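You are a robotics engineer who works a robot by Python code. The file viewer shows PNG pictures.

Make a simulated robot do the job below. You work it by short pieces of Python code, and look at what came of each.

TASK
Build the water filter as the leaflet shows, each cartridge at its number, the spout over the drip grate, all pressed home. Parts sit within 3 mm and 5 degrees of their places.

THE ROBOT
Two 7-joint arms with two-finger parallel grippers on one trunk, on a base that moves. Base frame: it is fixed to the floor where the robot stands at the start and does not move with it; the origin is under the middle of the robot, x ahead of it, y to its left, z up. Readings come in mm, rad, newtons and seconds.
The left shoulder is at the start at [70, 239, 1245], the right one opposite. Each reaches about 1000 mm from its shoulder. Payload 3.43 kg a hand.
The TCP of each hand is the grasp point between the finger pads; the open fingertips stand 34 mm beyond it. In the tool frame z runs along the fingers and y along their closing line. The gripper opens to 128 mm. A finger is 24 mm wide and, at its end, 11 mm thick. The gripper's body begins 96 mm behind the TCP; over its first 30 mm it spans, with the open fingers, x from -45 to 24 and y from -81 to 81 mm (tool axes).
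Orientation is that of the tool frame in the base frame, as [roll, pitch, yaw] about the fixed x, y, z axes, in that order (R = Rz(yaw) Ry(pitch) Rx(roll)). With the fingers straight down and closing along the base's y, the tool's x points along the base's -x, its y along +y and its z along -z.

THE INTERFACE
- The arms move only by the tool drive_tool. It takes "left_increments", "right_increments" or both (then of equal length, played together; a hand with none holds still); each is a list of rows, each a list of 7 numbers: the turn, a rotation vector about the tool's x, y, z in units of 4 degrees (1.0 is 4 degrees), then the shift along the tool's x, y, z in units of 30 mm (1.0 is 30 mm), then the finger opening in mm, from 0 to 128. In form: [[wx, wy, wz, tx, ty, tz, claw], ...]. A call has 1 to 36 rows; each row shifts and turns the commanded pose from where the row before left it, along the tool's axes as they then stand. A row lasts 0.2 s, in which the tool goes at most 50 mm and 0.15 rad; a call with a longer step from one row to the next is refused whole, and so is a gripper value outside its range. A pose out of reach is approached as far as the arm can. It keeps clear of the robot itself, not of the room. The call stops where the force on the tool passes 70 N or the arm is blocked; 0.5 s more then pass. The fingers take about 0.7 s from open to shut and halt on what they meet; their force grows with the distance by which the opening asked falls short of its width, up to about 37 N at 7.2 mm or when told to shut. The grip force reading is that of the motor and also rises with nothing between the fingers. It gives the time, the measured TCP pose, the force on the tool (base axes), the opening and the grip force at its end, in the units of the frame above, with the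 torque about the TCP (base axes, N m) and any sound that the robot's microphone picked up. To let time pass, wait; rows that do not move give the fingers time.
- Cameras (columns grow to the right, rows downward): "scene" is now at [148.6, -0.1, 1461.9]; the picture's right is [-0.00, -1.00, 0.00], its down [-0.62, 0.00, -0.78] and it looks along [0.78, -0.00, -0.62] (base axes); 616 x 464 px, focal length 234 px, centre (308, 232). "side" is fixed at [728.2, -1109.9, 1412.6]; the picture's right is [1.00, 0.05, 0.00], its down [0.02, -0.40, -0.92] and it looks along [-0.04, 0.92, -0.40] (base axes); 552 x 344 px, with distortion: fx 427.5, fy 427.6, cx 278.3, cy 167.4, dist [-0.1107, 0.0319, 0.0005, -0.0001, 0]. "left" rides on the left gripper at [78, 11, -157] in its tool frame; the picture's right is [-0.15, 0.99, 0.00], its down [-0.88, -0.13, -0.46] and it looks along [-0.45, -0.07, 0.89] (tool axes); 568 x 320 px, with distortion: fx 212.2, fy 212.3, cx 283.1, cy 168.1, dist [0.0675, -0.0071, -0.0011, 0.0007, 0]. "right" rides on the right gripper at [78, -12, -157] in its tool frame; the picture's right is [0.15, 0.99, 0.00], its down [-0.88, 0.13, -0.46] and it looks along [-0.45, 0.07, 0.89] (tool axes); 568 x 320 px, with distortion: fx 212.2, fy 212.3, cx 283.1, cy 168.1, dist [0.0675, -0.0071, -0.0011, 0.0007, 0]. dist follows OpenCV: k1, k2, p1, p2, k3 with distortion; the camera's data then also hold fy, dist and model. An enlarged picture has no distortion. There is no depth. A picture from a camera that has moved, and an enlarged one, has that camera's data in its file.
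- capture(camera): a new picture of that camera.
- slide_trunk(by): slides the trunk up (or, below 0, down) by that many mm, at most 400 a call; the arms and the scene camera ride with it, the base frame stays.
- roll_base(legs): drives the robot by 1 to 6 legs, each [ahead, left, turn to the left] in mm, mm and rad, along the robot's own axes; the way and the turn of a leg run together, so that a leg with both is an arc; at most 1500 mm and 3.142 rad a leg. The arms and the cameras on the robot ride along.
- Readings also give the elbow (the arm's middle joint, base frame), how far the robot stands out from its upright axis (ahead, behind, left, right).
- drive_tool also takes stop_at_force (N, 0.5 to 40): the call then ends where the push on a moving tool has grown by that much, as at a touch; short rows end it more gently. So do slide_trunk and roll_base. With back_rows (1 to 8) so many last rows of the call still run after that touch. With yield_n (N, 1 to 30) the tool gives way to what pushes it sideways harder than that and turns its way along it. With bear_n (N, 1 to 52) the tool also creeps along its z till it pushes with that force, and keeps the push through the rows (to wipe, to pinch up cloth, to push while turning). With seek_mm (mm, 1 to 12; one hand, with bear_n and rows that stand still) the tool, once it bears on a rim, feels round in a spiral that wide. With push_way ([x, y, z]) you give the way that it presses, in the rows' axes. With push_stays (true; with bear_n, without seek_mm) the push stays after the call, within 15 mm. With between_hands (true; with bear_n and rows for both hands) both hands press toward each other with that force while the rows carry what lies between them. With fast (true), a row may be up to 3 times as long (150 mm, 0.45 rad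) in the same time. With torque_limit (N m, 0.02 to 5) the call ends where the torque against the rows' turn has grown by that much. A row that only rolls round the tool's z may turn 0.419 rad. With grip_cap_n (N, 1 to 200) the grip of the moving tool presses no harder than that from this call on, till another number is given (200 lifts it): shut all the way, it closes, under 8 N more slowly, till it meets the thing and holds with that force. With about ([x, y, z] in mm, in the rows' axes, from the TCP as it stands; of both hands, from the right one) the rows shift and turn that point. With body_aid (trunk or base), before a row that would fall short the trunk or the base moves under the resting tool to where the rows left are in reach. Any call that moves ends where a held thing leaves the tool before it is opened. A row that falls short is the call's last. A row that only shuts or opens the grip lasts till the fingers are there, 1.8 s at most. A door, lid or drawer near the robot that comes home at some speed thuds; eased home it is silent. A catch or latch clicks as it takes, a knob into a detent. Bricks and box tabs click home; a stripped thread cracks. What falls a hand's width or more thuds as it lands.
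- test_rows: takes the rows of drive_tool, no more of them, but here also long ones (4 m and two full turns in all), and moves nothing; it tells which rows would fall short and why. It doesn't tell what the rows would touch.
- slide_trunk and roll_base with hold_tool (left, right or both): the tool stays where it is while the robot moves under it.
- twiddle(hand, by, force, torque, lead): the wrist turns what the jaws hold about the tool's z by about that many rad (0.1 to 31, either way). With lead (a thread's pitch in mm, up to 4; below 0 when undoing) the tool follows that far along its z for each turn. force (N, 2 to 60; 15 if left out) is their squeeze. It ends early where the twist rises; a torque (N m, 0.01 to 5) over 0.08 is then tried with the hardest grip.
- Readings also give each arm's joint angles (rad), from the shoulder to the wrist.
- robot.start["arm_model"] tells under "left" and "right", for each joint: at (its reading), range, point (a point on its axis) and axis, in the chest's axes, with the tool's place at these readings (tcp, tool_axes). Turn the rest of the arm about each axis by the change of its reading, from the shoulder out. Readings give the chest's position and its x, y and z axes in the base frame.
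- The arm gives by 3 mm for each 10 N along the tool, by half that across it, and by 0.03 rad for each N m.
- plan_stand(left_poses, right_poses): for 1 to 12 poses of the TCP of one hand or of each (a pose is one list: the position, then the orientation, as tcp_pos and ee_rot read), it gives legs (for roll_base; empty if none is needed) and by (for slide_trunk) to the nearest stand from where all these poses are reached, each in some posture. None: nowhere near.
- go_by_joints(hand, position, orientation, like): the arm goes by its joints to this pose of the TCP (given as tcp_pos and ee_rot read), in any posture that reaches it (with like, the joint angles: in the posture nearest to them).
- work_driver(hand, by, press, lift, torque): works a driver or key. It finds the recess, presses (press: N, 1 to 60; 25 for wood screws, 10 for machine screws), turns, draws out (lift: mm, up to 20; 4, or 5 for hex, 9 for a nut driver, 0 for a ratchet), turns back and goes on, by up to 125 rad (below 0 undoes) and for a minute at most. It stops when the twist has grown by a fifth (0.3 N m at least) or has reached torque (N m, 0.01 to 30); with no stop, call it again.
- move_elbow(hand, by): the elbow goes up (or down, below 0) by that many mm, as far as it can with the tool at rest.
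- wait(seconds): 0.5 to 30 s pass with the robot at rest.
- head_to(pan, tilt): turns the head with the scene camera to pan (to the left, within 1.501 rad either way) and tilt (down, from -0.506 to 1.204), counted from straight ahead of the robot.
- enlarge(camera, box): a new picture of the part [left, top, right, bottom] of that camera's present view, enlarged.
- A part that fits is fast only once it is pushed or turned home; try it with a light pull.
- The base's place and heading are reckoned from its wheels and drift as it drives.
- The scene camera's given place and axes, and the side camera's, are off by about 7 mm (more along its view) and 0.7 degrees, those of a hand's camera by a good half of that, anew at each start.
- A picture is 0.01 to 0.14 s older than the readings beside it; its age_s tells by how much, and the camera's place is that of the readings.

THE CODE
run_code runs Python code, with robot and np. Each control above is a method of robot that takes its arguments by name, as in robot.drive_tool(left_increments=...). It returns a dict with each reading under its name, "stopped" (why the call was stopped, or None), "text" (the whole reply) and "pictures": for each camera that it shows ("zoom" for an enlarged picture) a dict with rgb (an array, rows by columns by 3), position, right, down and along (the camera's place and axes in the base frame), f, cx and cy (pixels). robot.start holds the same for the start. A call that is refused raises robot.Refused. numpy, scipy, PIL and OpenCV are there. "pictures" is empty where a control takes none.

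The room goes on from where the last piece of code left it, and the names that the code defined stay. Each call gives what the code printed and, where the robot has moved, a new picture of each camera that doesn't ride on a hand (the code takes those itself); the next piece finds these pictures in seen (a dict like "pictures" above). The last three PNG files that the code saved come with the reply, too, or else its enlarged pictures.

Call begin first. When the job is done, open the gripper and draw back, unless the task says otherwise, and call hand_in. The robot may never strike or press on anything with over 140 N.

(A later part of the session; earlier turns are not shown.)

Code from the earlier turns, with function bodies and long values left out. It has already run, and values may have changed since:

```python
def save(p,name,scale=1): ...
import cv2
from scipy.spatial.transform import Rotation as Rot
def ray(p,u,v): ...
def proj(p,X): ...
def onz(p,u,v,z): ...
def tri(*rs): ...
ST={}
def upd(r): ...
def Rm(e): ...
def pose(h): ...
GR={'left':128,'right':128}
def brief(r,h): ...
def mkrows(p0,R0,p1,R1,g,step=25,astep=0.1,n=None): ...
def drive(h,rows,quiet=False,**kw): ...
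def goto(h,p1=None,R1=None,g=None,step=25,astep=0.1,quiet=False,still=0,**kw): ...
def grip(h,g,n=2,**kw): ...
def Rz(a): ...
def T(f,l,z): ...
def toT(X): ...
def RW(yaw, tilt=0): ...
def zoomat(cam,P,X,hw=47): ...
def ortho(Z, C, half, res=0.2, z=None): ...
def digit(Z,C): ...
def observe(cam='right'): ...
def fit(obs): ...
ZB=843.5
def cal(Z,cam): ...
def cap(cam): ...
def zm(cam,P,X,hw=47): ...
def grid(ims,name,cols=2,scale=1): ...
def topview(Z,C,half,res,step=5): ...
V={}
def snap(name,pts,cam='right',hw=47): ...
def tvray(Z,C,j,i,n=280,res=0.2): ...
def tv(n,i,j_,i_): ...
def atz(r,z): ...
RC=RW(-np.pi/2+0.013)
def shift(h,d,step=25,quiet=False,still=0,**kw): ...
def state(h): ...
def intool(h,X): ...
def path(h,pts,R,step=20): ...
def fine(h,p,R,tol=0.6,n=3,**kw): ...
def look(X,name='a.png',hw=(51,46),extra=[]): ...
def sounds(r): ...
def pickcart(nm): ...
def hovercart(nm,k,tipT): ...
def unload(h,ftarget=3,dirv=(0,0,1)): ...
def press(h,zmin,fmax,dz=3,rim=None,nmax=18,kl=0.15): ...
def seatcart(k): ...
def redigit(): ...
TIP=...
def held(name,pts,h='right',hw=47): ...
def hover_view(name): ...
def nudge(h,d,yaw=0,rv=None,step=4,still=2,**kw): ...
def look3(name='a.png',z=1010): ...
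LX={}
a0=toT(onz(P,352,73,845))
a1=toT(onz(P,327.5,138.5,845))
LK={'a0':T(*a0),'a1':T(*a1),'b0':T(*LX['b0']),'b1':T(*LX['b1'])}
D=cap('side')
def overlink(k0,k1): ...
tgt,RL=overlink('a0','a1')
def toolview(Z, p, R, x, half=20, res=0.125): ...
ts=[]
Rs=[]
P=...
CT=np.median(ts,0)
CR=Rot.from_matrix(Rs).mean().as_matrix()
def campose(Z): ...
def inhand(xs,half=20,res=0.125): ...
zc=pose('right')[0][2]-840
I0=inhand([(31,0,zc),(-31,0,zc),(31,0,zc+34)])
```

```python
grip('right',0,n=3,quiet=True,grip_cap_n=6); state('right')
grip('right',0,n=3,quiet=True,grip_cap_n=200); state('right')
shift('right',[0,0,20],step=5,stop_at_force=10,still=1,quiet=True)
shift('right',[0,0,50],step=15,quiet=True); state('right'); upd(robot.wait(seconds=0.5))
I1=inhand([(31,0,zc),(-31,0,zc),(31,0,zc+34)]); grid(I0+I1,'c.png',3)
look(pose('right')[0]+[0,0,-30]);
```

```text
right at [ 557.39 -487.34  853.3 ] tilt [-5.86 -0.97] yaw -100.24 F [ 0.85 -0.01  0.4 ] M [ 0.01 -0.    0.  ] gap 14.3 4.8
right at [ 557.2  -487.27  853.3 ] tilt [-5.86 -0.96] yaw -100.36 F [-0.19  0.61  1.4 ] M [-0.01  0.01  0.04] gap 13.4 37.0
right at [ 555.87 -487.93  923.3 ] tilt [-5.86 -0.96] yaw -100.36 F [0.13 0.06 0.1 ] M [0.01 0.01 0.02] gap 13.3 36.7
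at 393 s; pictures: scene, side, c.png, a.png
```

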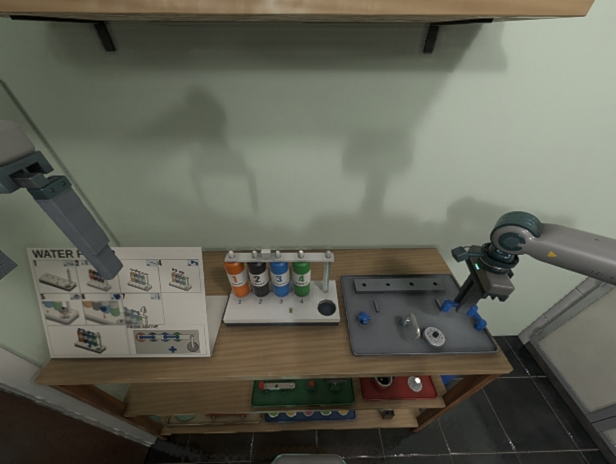

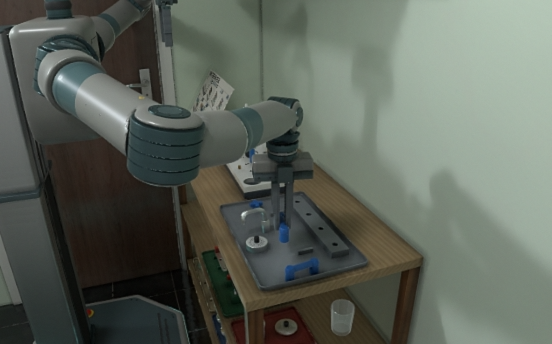

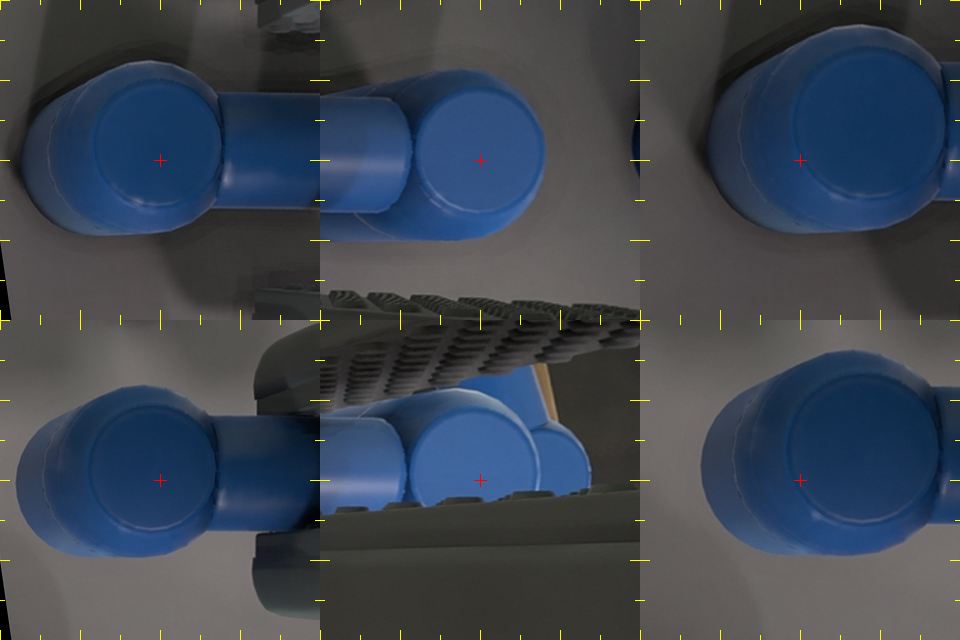

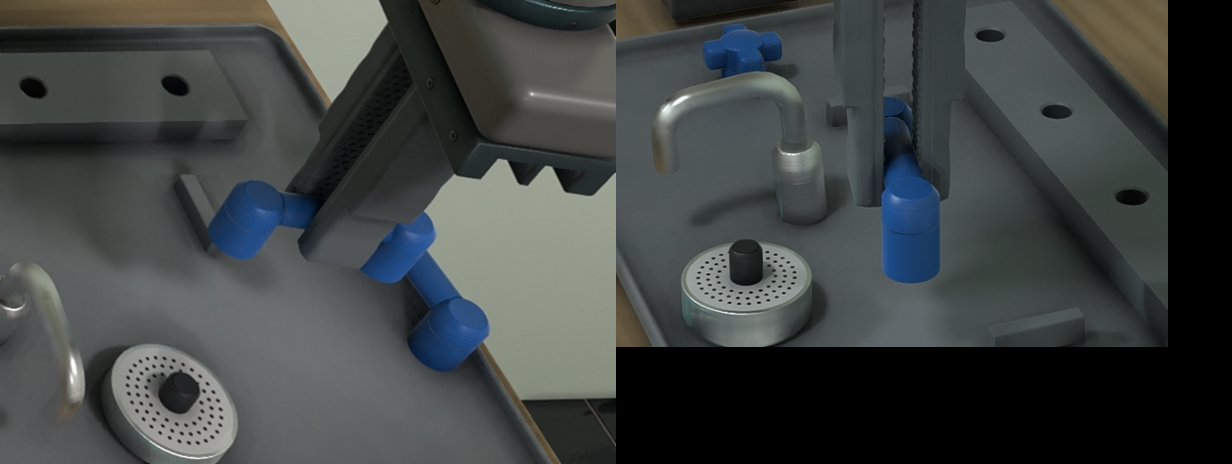

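```python
RA=RW(-np.pi/2+0.0134-0.008)
def hoverlink(k0,k1,cT,R,z=1074):
    q=toT(pose('right')[0]); c=(TIP[k0]+TIP[k1])/2; tgt=toT(c-R@np.array([cT[0],cT[1],0]))
    path('right',[(q[0],q[1],1000),(600,-300,1105),(tgt[0],tgt[1],1105)],R,25)
    fine('right',T(tgt[0],tgt[1],z),R,step=8)
    looklink(k0,k1)
def looklink(k0,k1):
    upd(robot.wait(seconds=0.5)); c=(TIP[k0]+TIP[k1])/2
    S=cap('scene'); D=cap('side'); P=cap('right')
    grid([zm('scene',S,c,35),zm('side',D,c,30),zm('right',P,TIP[k0]+T(0,25,0),70)],'a.png')
hoverlink('t2','t3',(0.8,1.2),RA)
```

```text
right at [ 636.08  -21.47 1073.3 ] tilt [-4.59 -1.03] yaw -89.59 F [-0.04  0.45  0.1 ] M [-0.    0.02 -0.01] gap 13.3 37.3
at 404 s; pictures: scene, side, a.png
```

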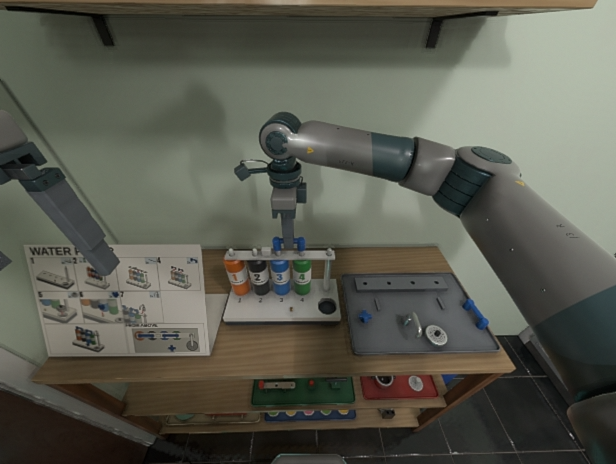

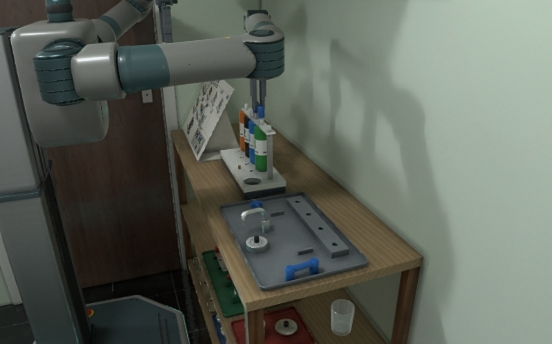

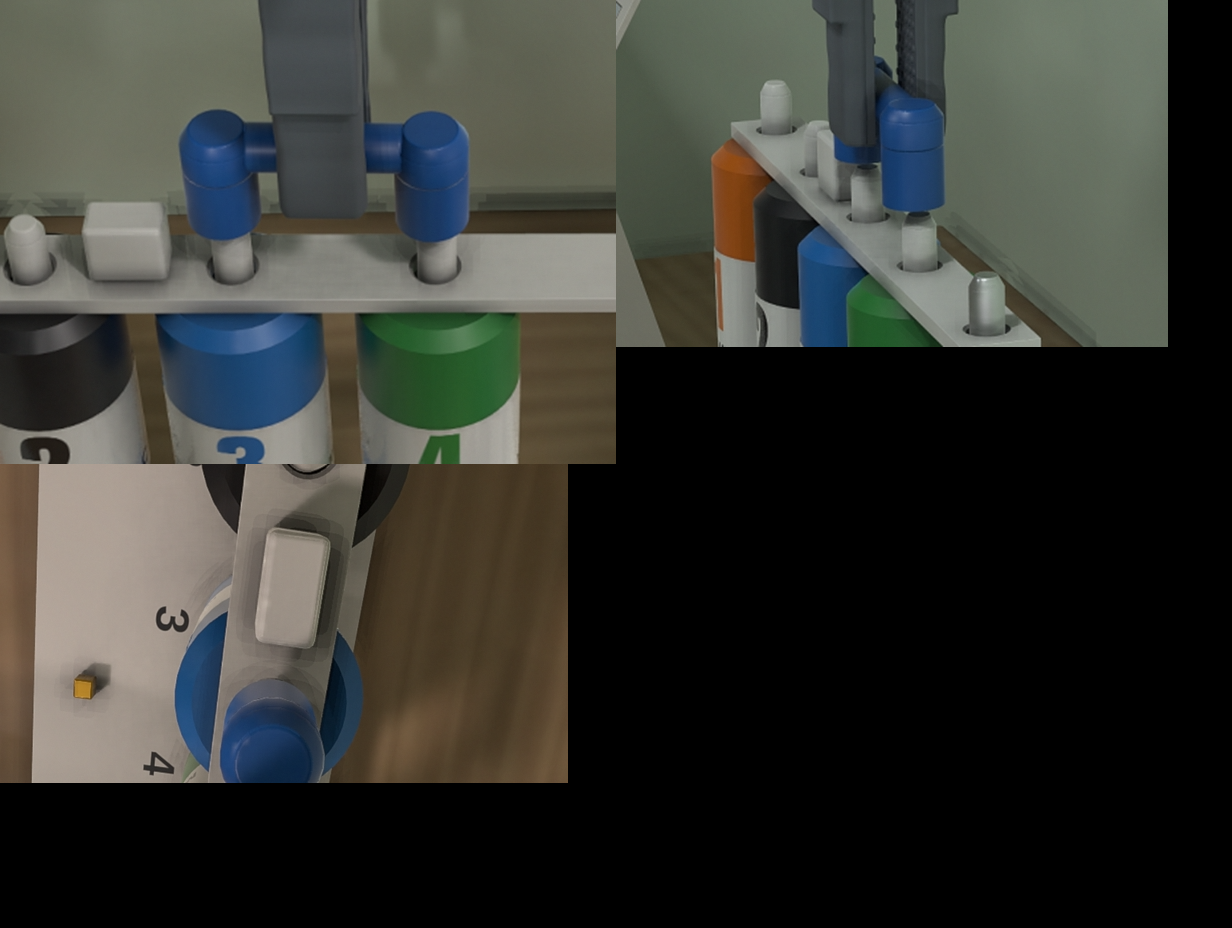

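```python
nudge('right',[1.6,-1.3,-3]); looklink('t2','t3')
```

```text
right at [ 637.52  -22.46 1070.4 ] tilt [-4.59 -1.03] yaw -89.59 F [-0.11  0.26 -0.2 ] M [ 0.01 -0.    0.02] gap 13.3 36.8
at 405 s; pictures: scene, side, a.png
```

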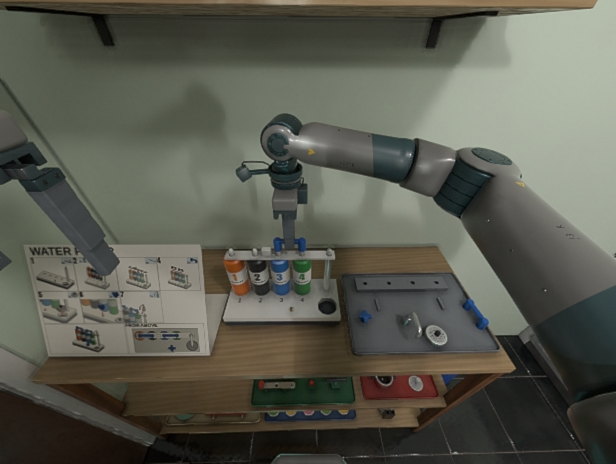

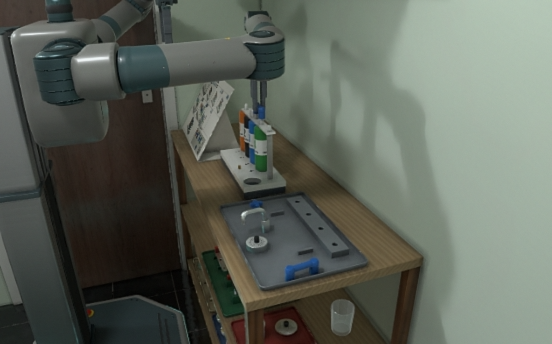

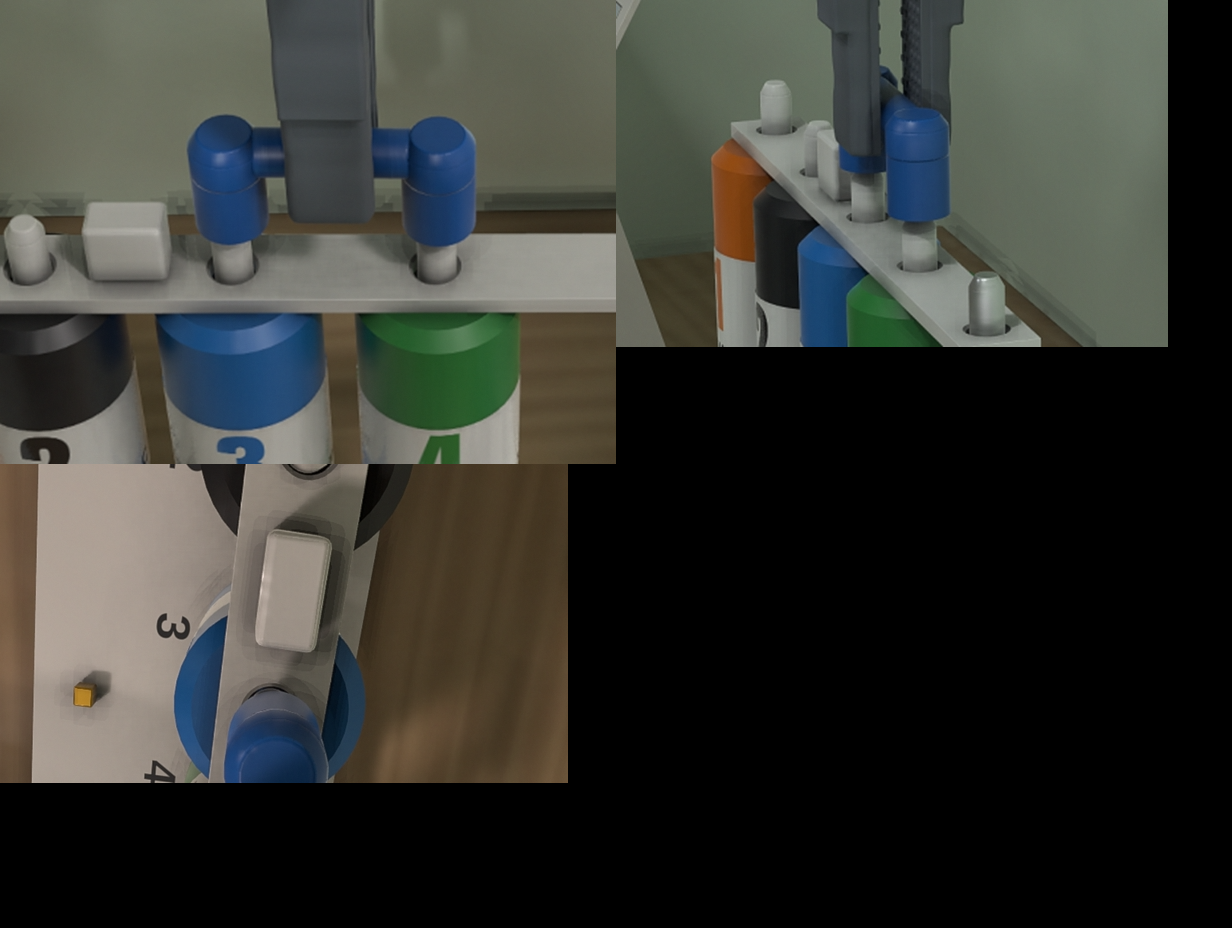

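```python
nudge('right',[0.3,0.5,-1])
ok=press('right',1043,28,dz=2.5,rim=(1062,7),nmax=22); looklink('t2','t3')
```

```text
right at [ 636.83  -22.3  1069.6 ] tilt [-4.59 -1.03] yaw -89.59 F [0.54 0.01 0.  ] M [ 0.01 -0.   -0.02] gap 13.3 36.8
   [ 637.14  -21.24 1067.7 ] F [0.35 0.08 0.5 ] M [-0.01 -0.01  0.01]
   [ 637.77  -22.66 1065.  ] F [-0.6   0.66  0.5 ] M [0.   0.03 0.03]
   [ 636.64  -23.62 1062.9 ] F [-1.72 -0.3  -0.5 ] M [-0.04  0.05  0.05]
   [ 638.21  -22.62 1059.4 ] F [ 0.37 -0.14  0.4 ] M [0.02 0.03 0.02]
   [ 635.68  -21.96 1058.  ] F [-0.25 -0.65 -0.1 ] M [0.02 0.02 0.02]
   [ 636.87  -22.2  1055.5 ] F [ 0.17 -0.39 -0.8 ] M [-0.01  0.03  0.  ]
   [ 637.5   -22.23 1052.5 ] F [-1.17  0.02 -0.2 ] M [-0.01  0.05  0.  ]
   [ 637.37  -22.29 1051.6 ] F [-0.6   0.12  0.9 ] M [-0.05  0.04  0.01]
   >> heard: snap
   [ 637.31  -22.16 1051.6 ] F [-0.1  -0.82  7.2 ] M [-0.01  0.11  0.03]
   [ 637.22  -22.13 1051.6 ] F [-0.09 -0.5  11.1 ] M [-0.04  0.18  0.06]
   [ 637.35  -22.07 1051.5 ] F [ 0.14 -0.48 14.2 ] M [-0.09  0.23  0.02]
   [ 637.35  -22.07 1051.4 ] F [-0.35 -2.01 19.7 ] M [-0.12  0.14  0.03]
   [ 637.35  -22.07 1051.4 ] F [-0.77 -2.27 25.1 ] M [-0.09  0.09  0.03]
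   [ 637.31  -22.16 1051.4 ] F [-0.75 -1.1  31.4 ] M [-0.09  0.04  0.02]
at 419 s; pictures: scene, side, a.png
```

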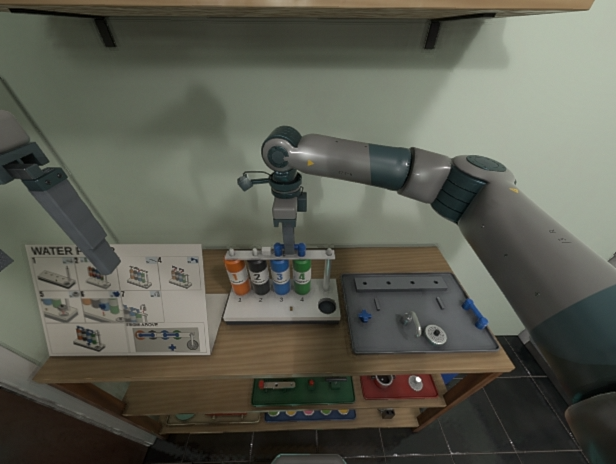

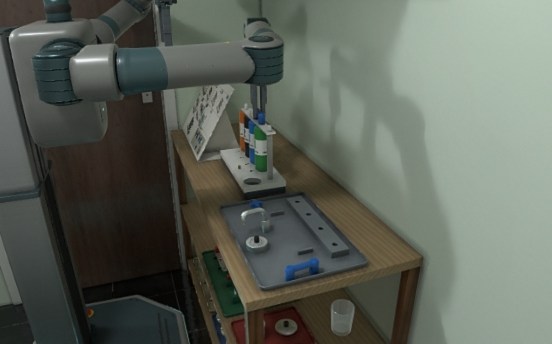

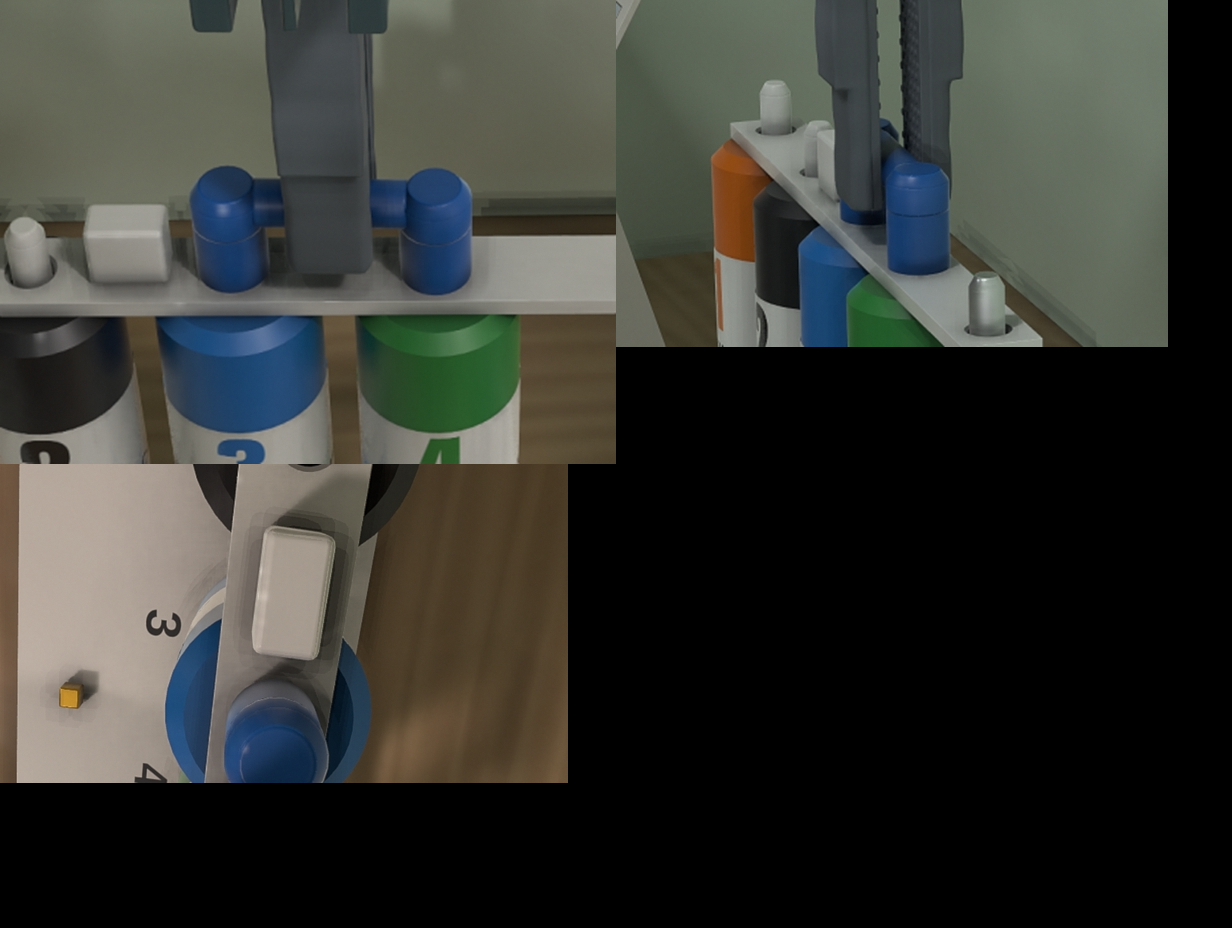

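```python
unload('right'); grip('right',36,quiet=True)
shift('right',[0,0,60],step=12,quiet=True); state('right')
path('right',[(600,-300,1110)],RA,30)
path('right',[(577,-560,960)],RW(np.radians(8)),30)
LX['b0']=np.array([546.5,-572.3,840]); LX['b1']=np.array([608.5,-563.7,840])
tgt,RL=overlink('b0','b1')
D=cap('side'); save(zm('side',D,T(577,-570,830),40),'a.png',2)
```

```text
right at [ 637.58  -22.59 1051.4 ] tilt [-2.59 -1.  ] yaw -89.93 F [-1.15  1.73  1.7 ] M [ 0.07 -0.03  0.04] gap 13.3 37.5
right at [ 635.8   -23.29 1111.  ] tilt [-2.59 -1.  ] yaw -89.93 F [-0.09 -0.5  -0.2 ] M [ 0.01 -0.    0.01] gap 36.4 0.1
right at [ 579.   -569.62  886.9 ] tilt [-5.03 -0.13] yaw 8.23 F [-0.02 -0.32  0.8 ] M [ 0.03 -0.02  0.01] gap 34.2 0.1
at 436 s; pictures: scene, side, b.png, c.png, a.png
```

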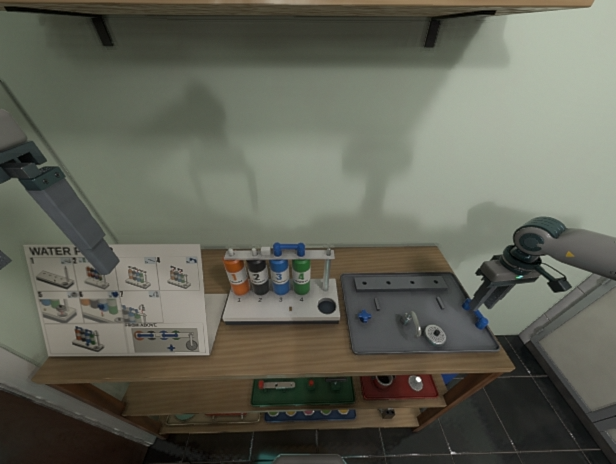

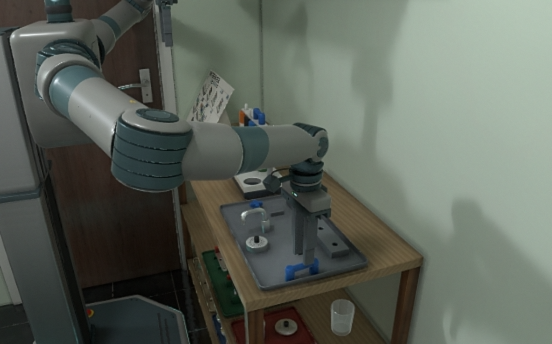

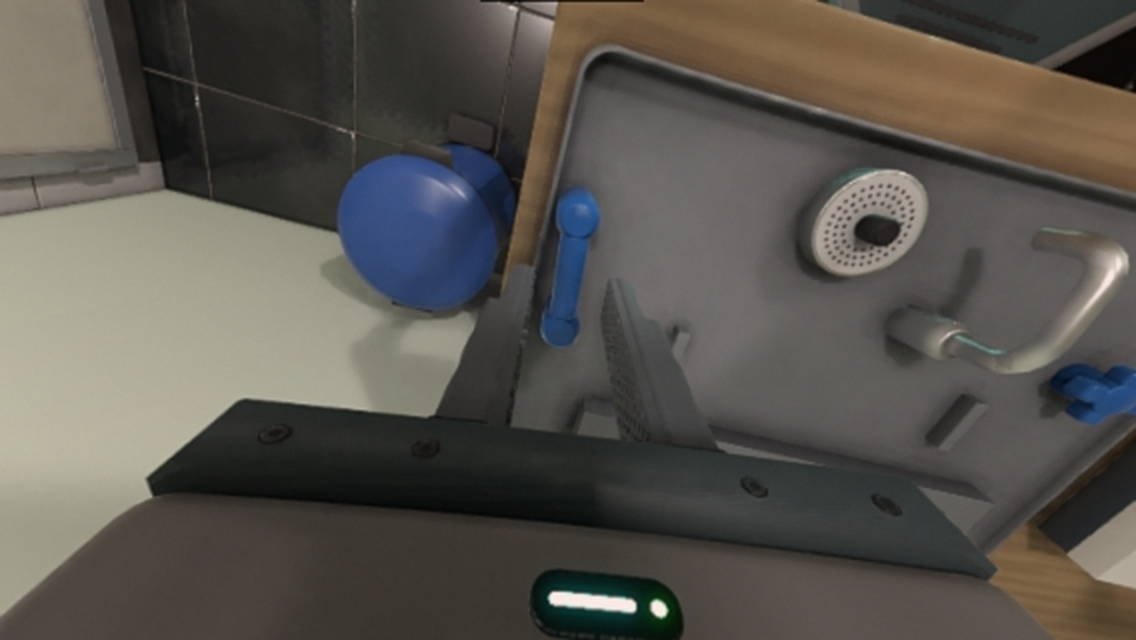

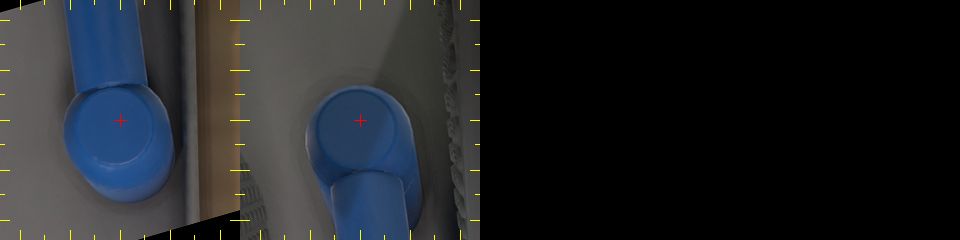

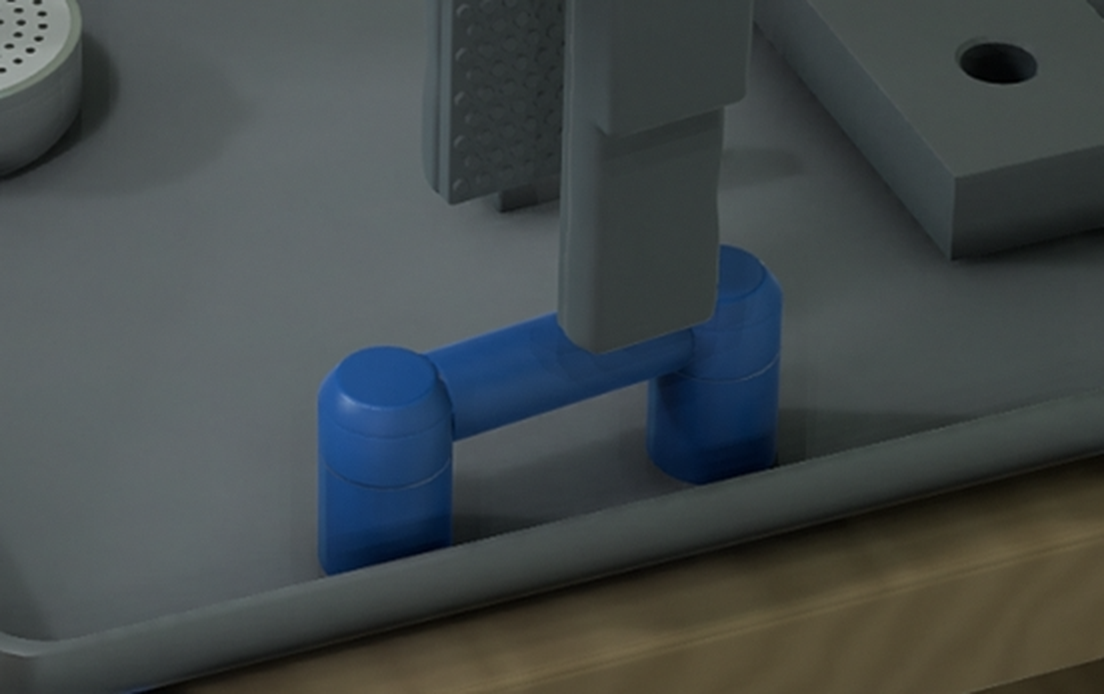

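```python
tgt=tgt+T(-1.3,0.9,0)
grip('right',28,quiet=True)
r=goto('right',tgt*[1,1,0]+[0,0,856],RL,step=4,stop_at_force=3,quiet=True); state('right')
upd(robot.wait(seconds=0.5))
zc=pose('right')[0][2]-840
I0=inhand([(31,0,zc),(-31,0,zc),(31,0,zc+34)]); grid(I0,'c.png',3)
D=cap('side'); save(zm('side',D,T(577,-570,830),40),'a.png',2)
```

```text
right at [ 575.36 -568.21  856.9 ] tilt [2.9  0.98] yaw 7.48 F [-0.22 -0.02  0.5 ] M [0.01 0.02 0.  ] gap 28.2 0.0
at 440 s; pictures: scene, side, c.png, a.png
```

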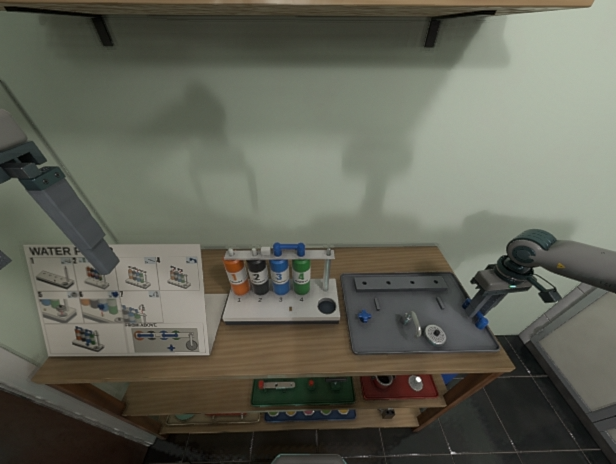

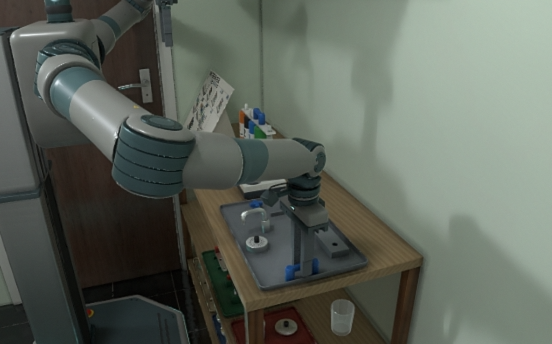

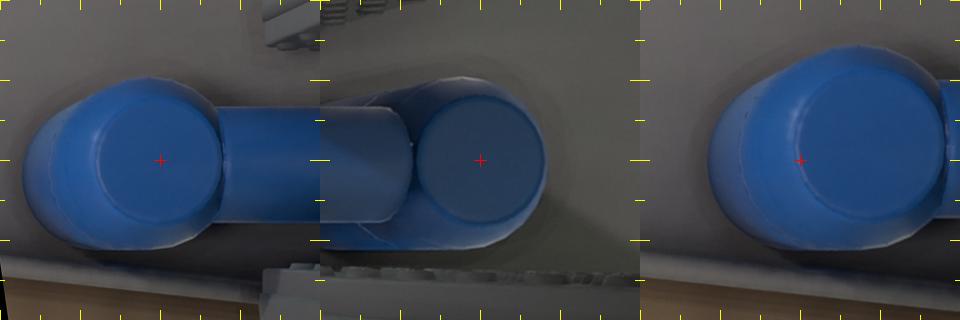

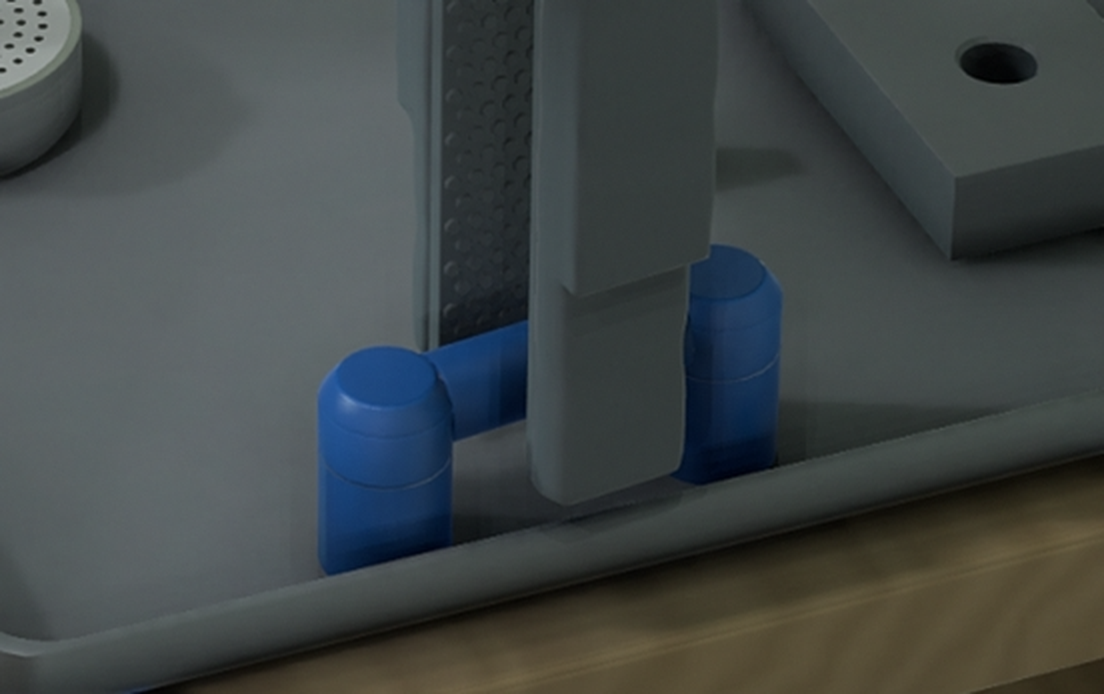

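```python
nudge('right',[0.15,-1.1,-2.5]); zc=pose('right')[0][2]-840
I0=inhand([(31,0,zc),(-31,0,zc),(31,0,zc+34)])
grip('right',0,n=3,quiet=True,grip_cap_n=6); state('right')
grip('right',0,n=3,quiet=True,grip_cap_n=200); state('right')
shift('right',[0,0,20],step=5,stop_at_force=10,still=1,quiet=True)
shift('right',[0,0,50],step=15,quiet=True); state('right'); upd(robot.wait(seconds=0.5))
I1=inhand([(31,0,zc),(-31,0,zc),(31,0,zc+34)]); grid(I0+I1,'c.png',3)
assert 11<ST['right_finger_gap']<16
def hoverlink(k0,k1,cT,R,z=1074):
    q=toT(pose('right')[0]); c=(TIP[k0]+TIP[k1])/2; tgt=toT(c-R@np.array([cT[0],cT[1],0]))
    path('right',[(q[0],q[1],1000),(600,-300,1120),(tgt[0],tgt[1],1120)],R,25)
    fine('right',T(tgt[0],tgt[1],z),R,step=8)
    looklink(k0,k1)
hoverlink('t0','t1',(0.8,0.7),RA,z=1061+zc)
```

```text
right at [ 575.64 -568.32  853.5 ] tilt [2.9  0.98] yaw 7.48 F [-0.27 -0.43  0.1 ] M [0.01 0.01 0.  ] gap 28.2 0.0
right at [ 575.57 -568.51  853.8 ] tilt [-1.2   1.45] yaw 7.6 F [0.8  0.12 0.6 ] M [0.   0.01 0.01] gap 14.1 6.2
right at [ 576.12 -568.19  853.7 ] tilt [-1.2   1.45] yaw 7.6 F [ 0.51  0.77 -0.5 ] M [-0.   -0.01 -0.01] gap 13.2 36.8
right at [ 577.2  -569.57  921.6 ] tilt [-1.47  3.43] yaw 7.6 F [ 0.87  0.31 -0.4 ] M [-0.01  0.01  0.01] gap 13.2 36.7
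right at [ 635.22  102.96 1074.8 ] tilt [-2.6 -2. ] yaw -90.1 F [ 0.61  0.73 -0.1 ] M [0.02 0.   0.01] gap 13.2 36.8
at 461 s; pictures: scene, side, c.png, a.png
```

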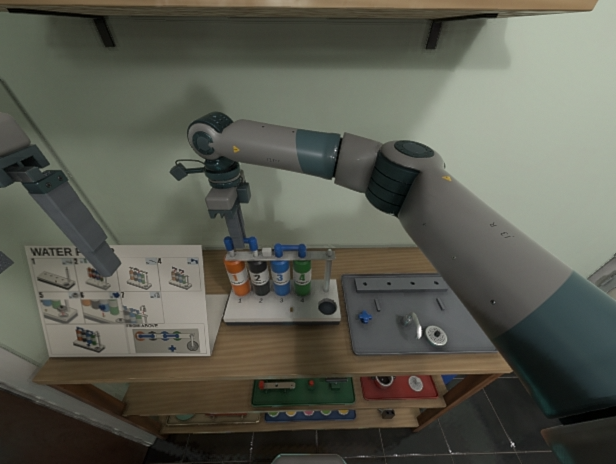

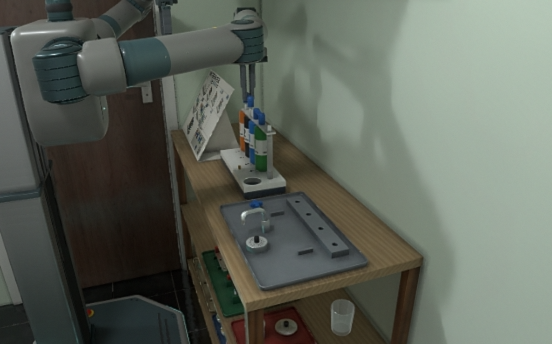

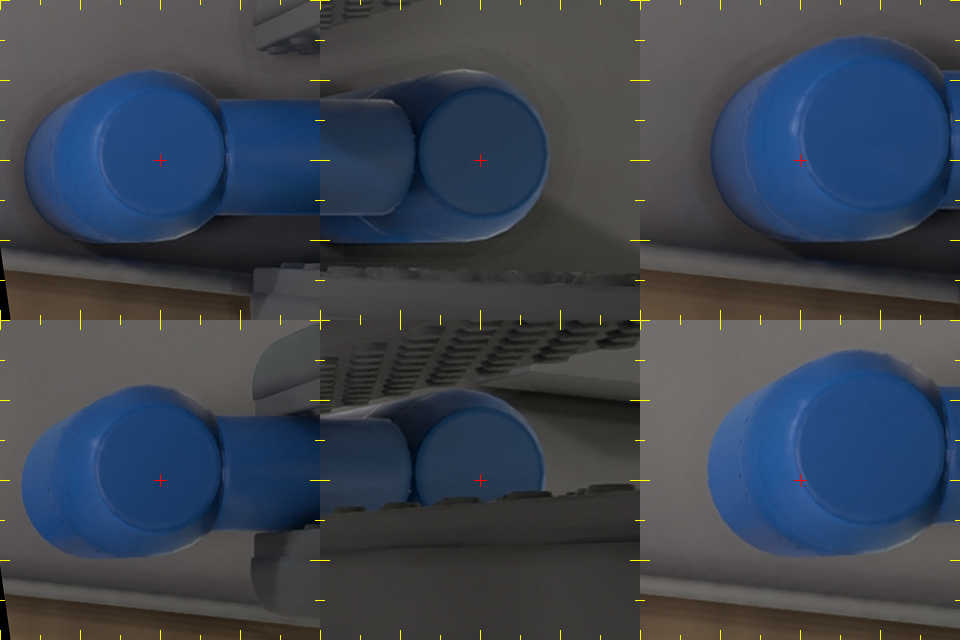

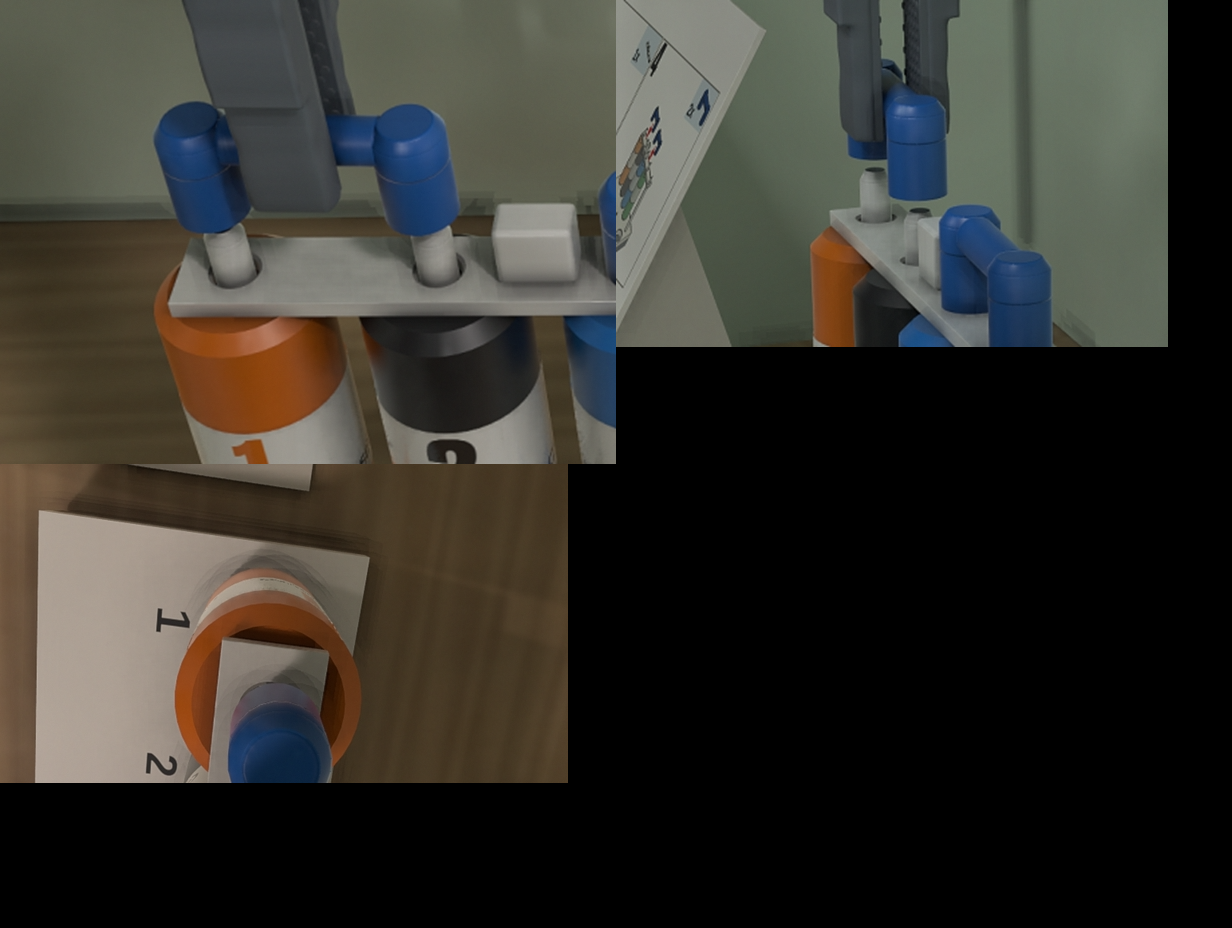

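```python
nudge('right',[-0.4,-1.8,-4]); looklink('t0','t1')
```

```text
right at [ 634.57  100.75 1071.  ] tilt [-0.59 -0.  ] yaw -89.99 F [-0.63  0.03 -0.2 ] M [ 0.02  0.02 -0.03] gap 13.2 36.7
at 463 s; pictures: scene, side, a.png
```

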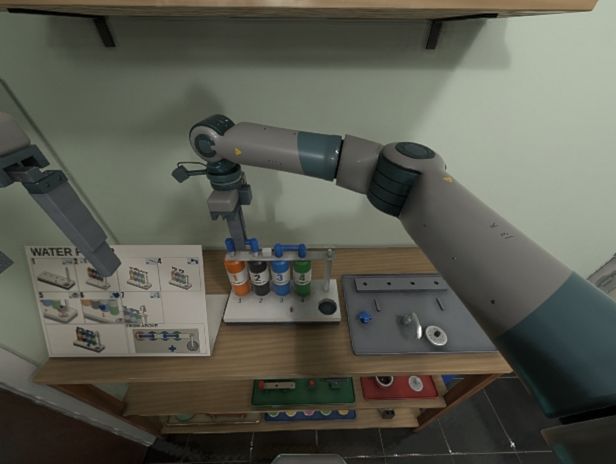

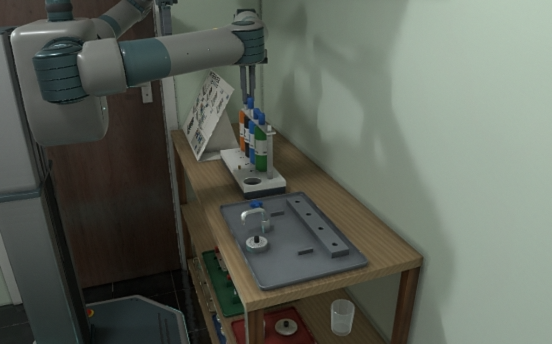

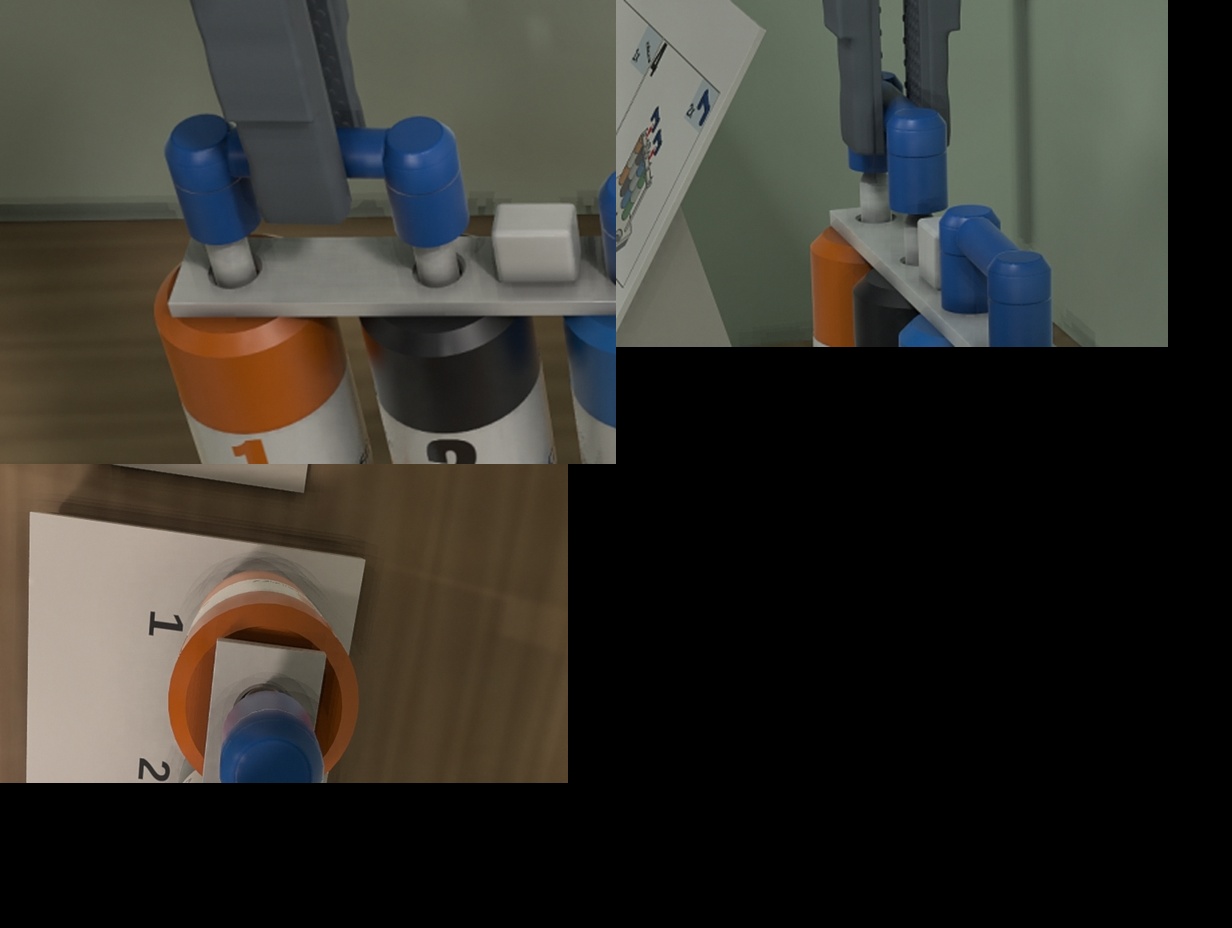

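```python
ok=press('right',1043,22,dz=2.5,rim=(1062,7),nmax=22); looklink('t0','t1')
```

```text
[ 634.94  101.68 1068.9 ] F [ 0.96  0.27 -0.2 ] M [-0.    0.02  0.01]
   [ 634.96  101.46 1067.8 ] F [ 0.38  0.71 -0.7 ] M [ 0.   -0.02 -0.03]
   [ 634.88  101.27 1063.7 ] F [-0.06  0.13  0.4 ] M [-0.02  0.02  0.06]
   [ 635.35  101.63 1061.5 ] F [-1.22  1.01 -0.7 ] M [-0.    0.02  0.08]
   [ 634.02  101.82 1058.3 ] F [ 1.27  0.79 -0.9 ] M [-0.   -0.06  0.03]
   [ 634.18  102.51 1057.2 ] F [-0.27 -0.43  0.1 ] M [-0.02  0.01  0.01]
   [ 634.53  101.73 1054.1 ] F [-0.73  0.61 -0.6 ] M [-0.03  0.04  0.  ]
   [ 634.67  102.64 1052.9 ] F [-0.83  1.18  0.7 ] M [ 0.03 -0.    0.02]
   >> heard: snap
   [ 634.02  101.82 1051.3 ] F [-1.09  1.07  2.7 ] M [ 0.06  0.04 -0.03]
   [ 633.75  101.93 1051.3 ] F [0.27 0.97 7.6 ] M [ 0.05 -0.04  0.  ]
   [ 633.87  101.98 1051.2 ] F [-0.4  -1.03 11.1 ] M [ 0.    0.01 -0.02]
   [ 633.62  101.87 1051.2 ] F [ 1.95  0.32 17.  ] M [-0.03 -0.03  0.05]
   [ 633.65  101.96 1051.2 ] F [-0.45 -1.43 21.1 ] M [-0.07  0.05  0.05]
   [ 633.65  101.96 1051.2 ] F [-0.33  1.09 28.  ] M [-0.05  0.07  0.06]
at 476 s; pictures: scene, side, a.png
```

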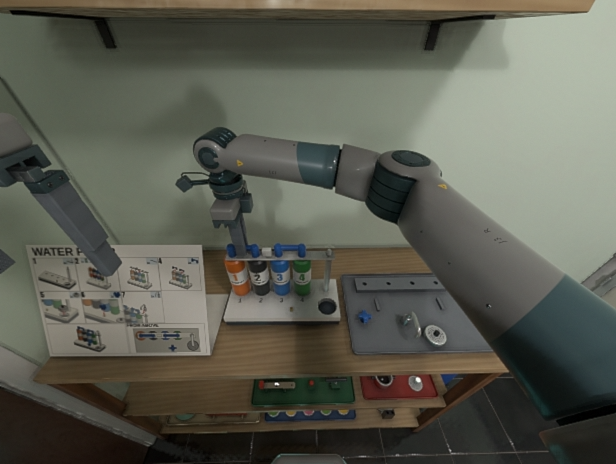

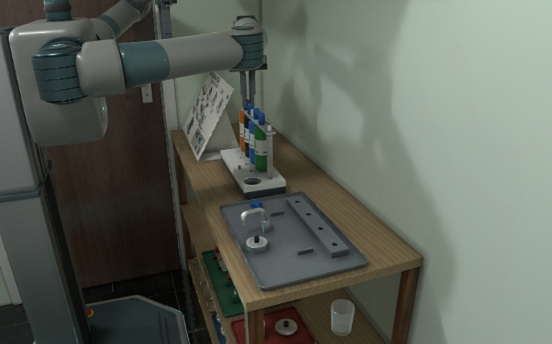

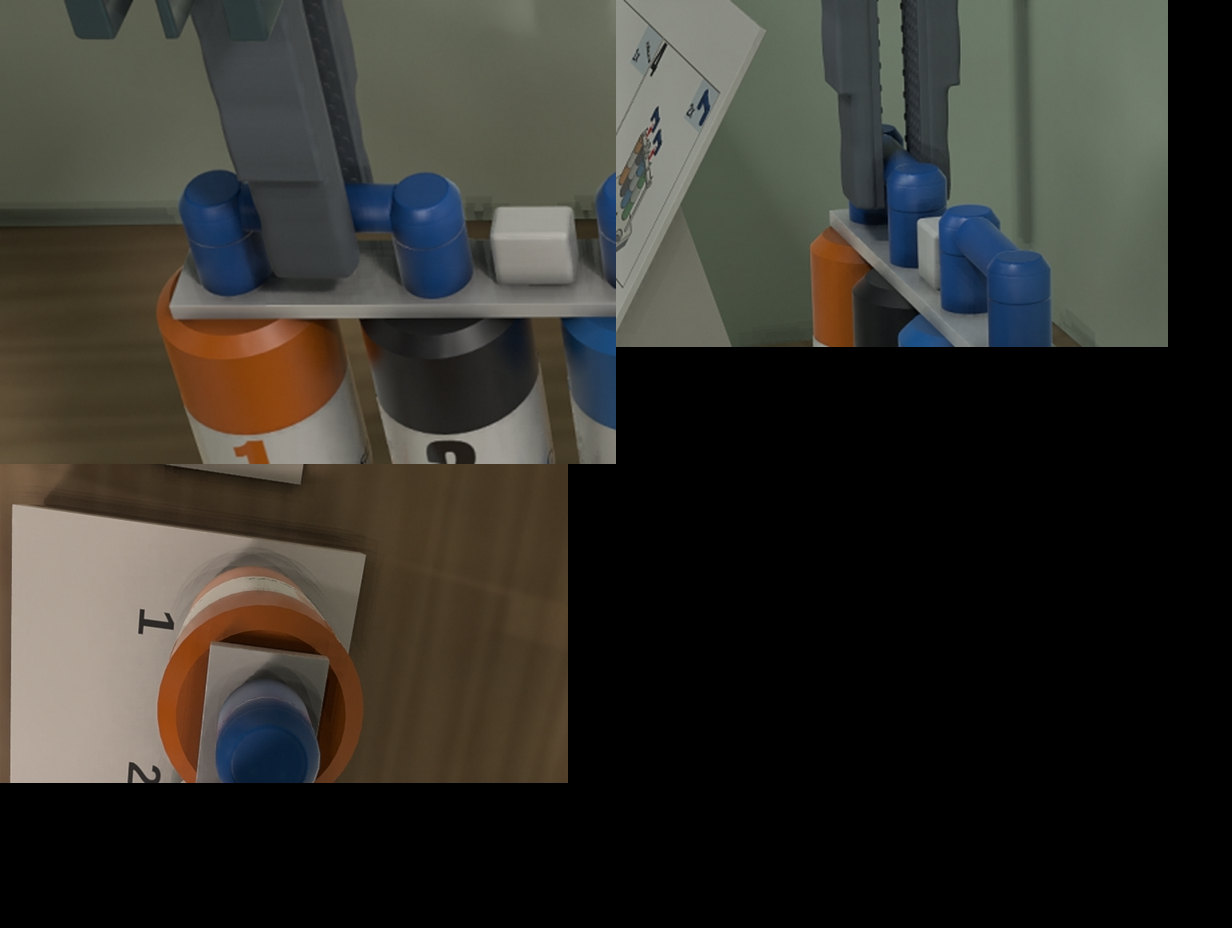

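```python
unload('right'); grip('right',36,quiet=True)
shift('right',[0,0,60],step=12,quiet=True); state('right')
look3('b.png',1015)
path('right',[(560,-40,1115)],RA,30)
GR['right']=128
PT={'well':T(581,-126,ZB),'stem':T(566,-21,ZB+14),'knob':T(565,-257,832),'grate':T(508,-428,840),'gr2':T(508,-428,824),'sl':T(548,-365,842),'noz':T(490,-368,870)}
goto('right',T(570,-80,1095),RW(0),quiet=True); snap('p1',PT)
goto('right',T(540,-150,1095),RC,quiet=True); snap('p2',PT)
grid([topview(V[n][k],PT[k],h,h/150) if k in V[n] else np.zeros((300,300,3)) for n in('p1','p2') for k,h in (('well',36),('stem',15),('knob',30))],'c.png',3)
for n in('p1','p2'): print(toT(V[n]['P']['position']))
```

```text
right at [ 633.84  101.89 1051.2 ] tilt [-1.59  2.  ] yaw -89.99 F [-1.37  1.71  3.9 ] M [ 0.04 -0.05 -0.01] gap 13.2 37.3
right at [ 635.2   102.65 1107.3 ] tilt [-2.59 -0.  ] yaw -89.99 F [-0.23  0.52 -0.3 ] M [ 0.03 -0.01  0.  ] gap 36.4 0.1
[ 493.04  -90.   1260.37]
[ 527.29  -72.41 1258.77]
at 491 s; pictures: scene, side, b.png, c.png
```

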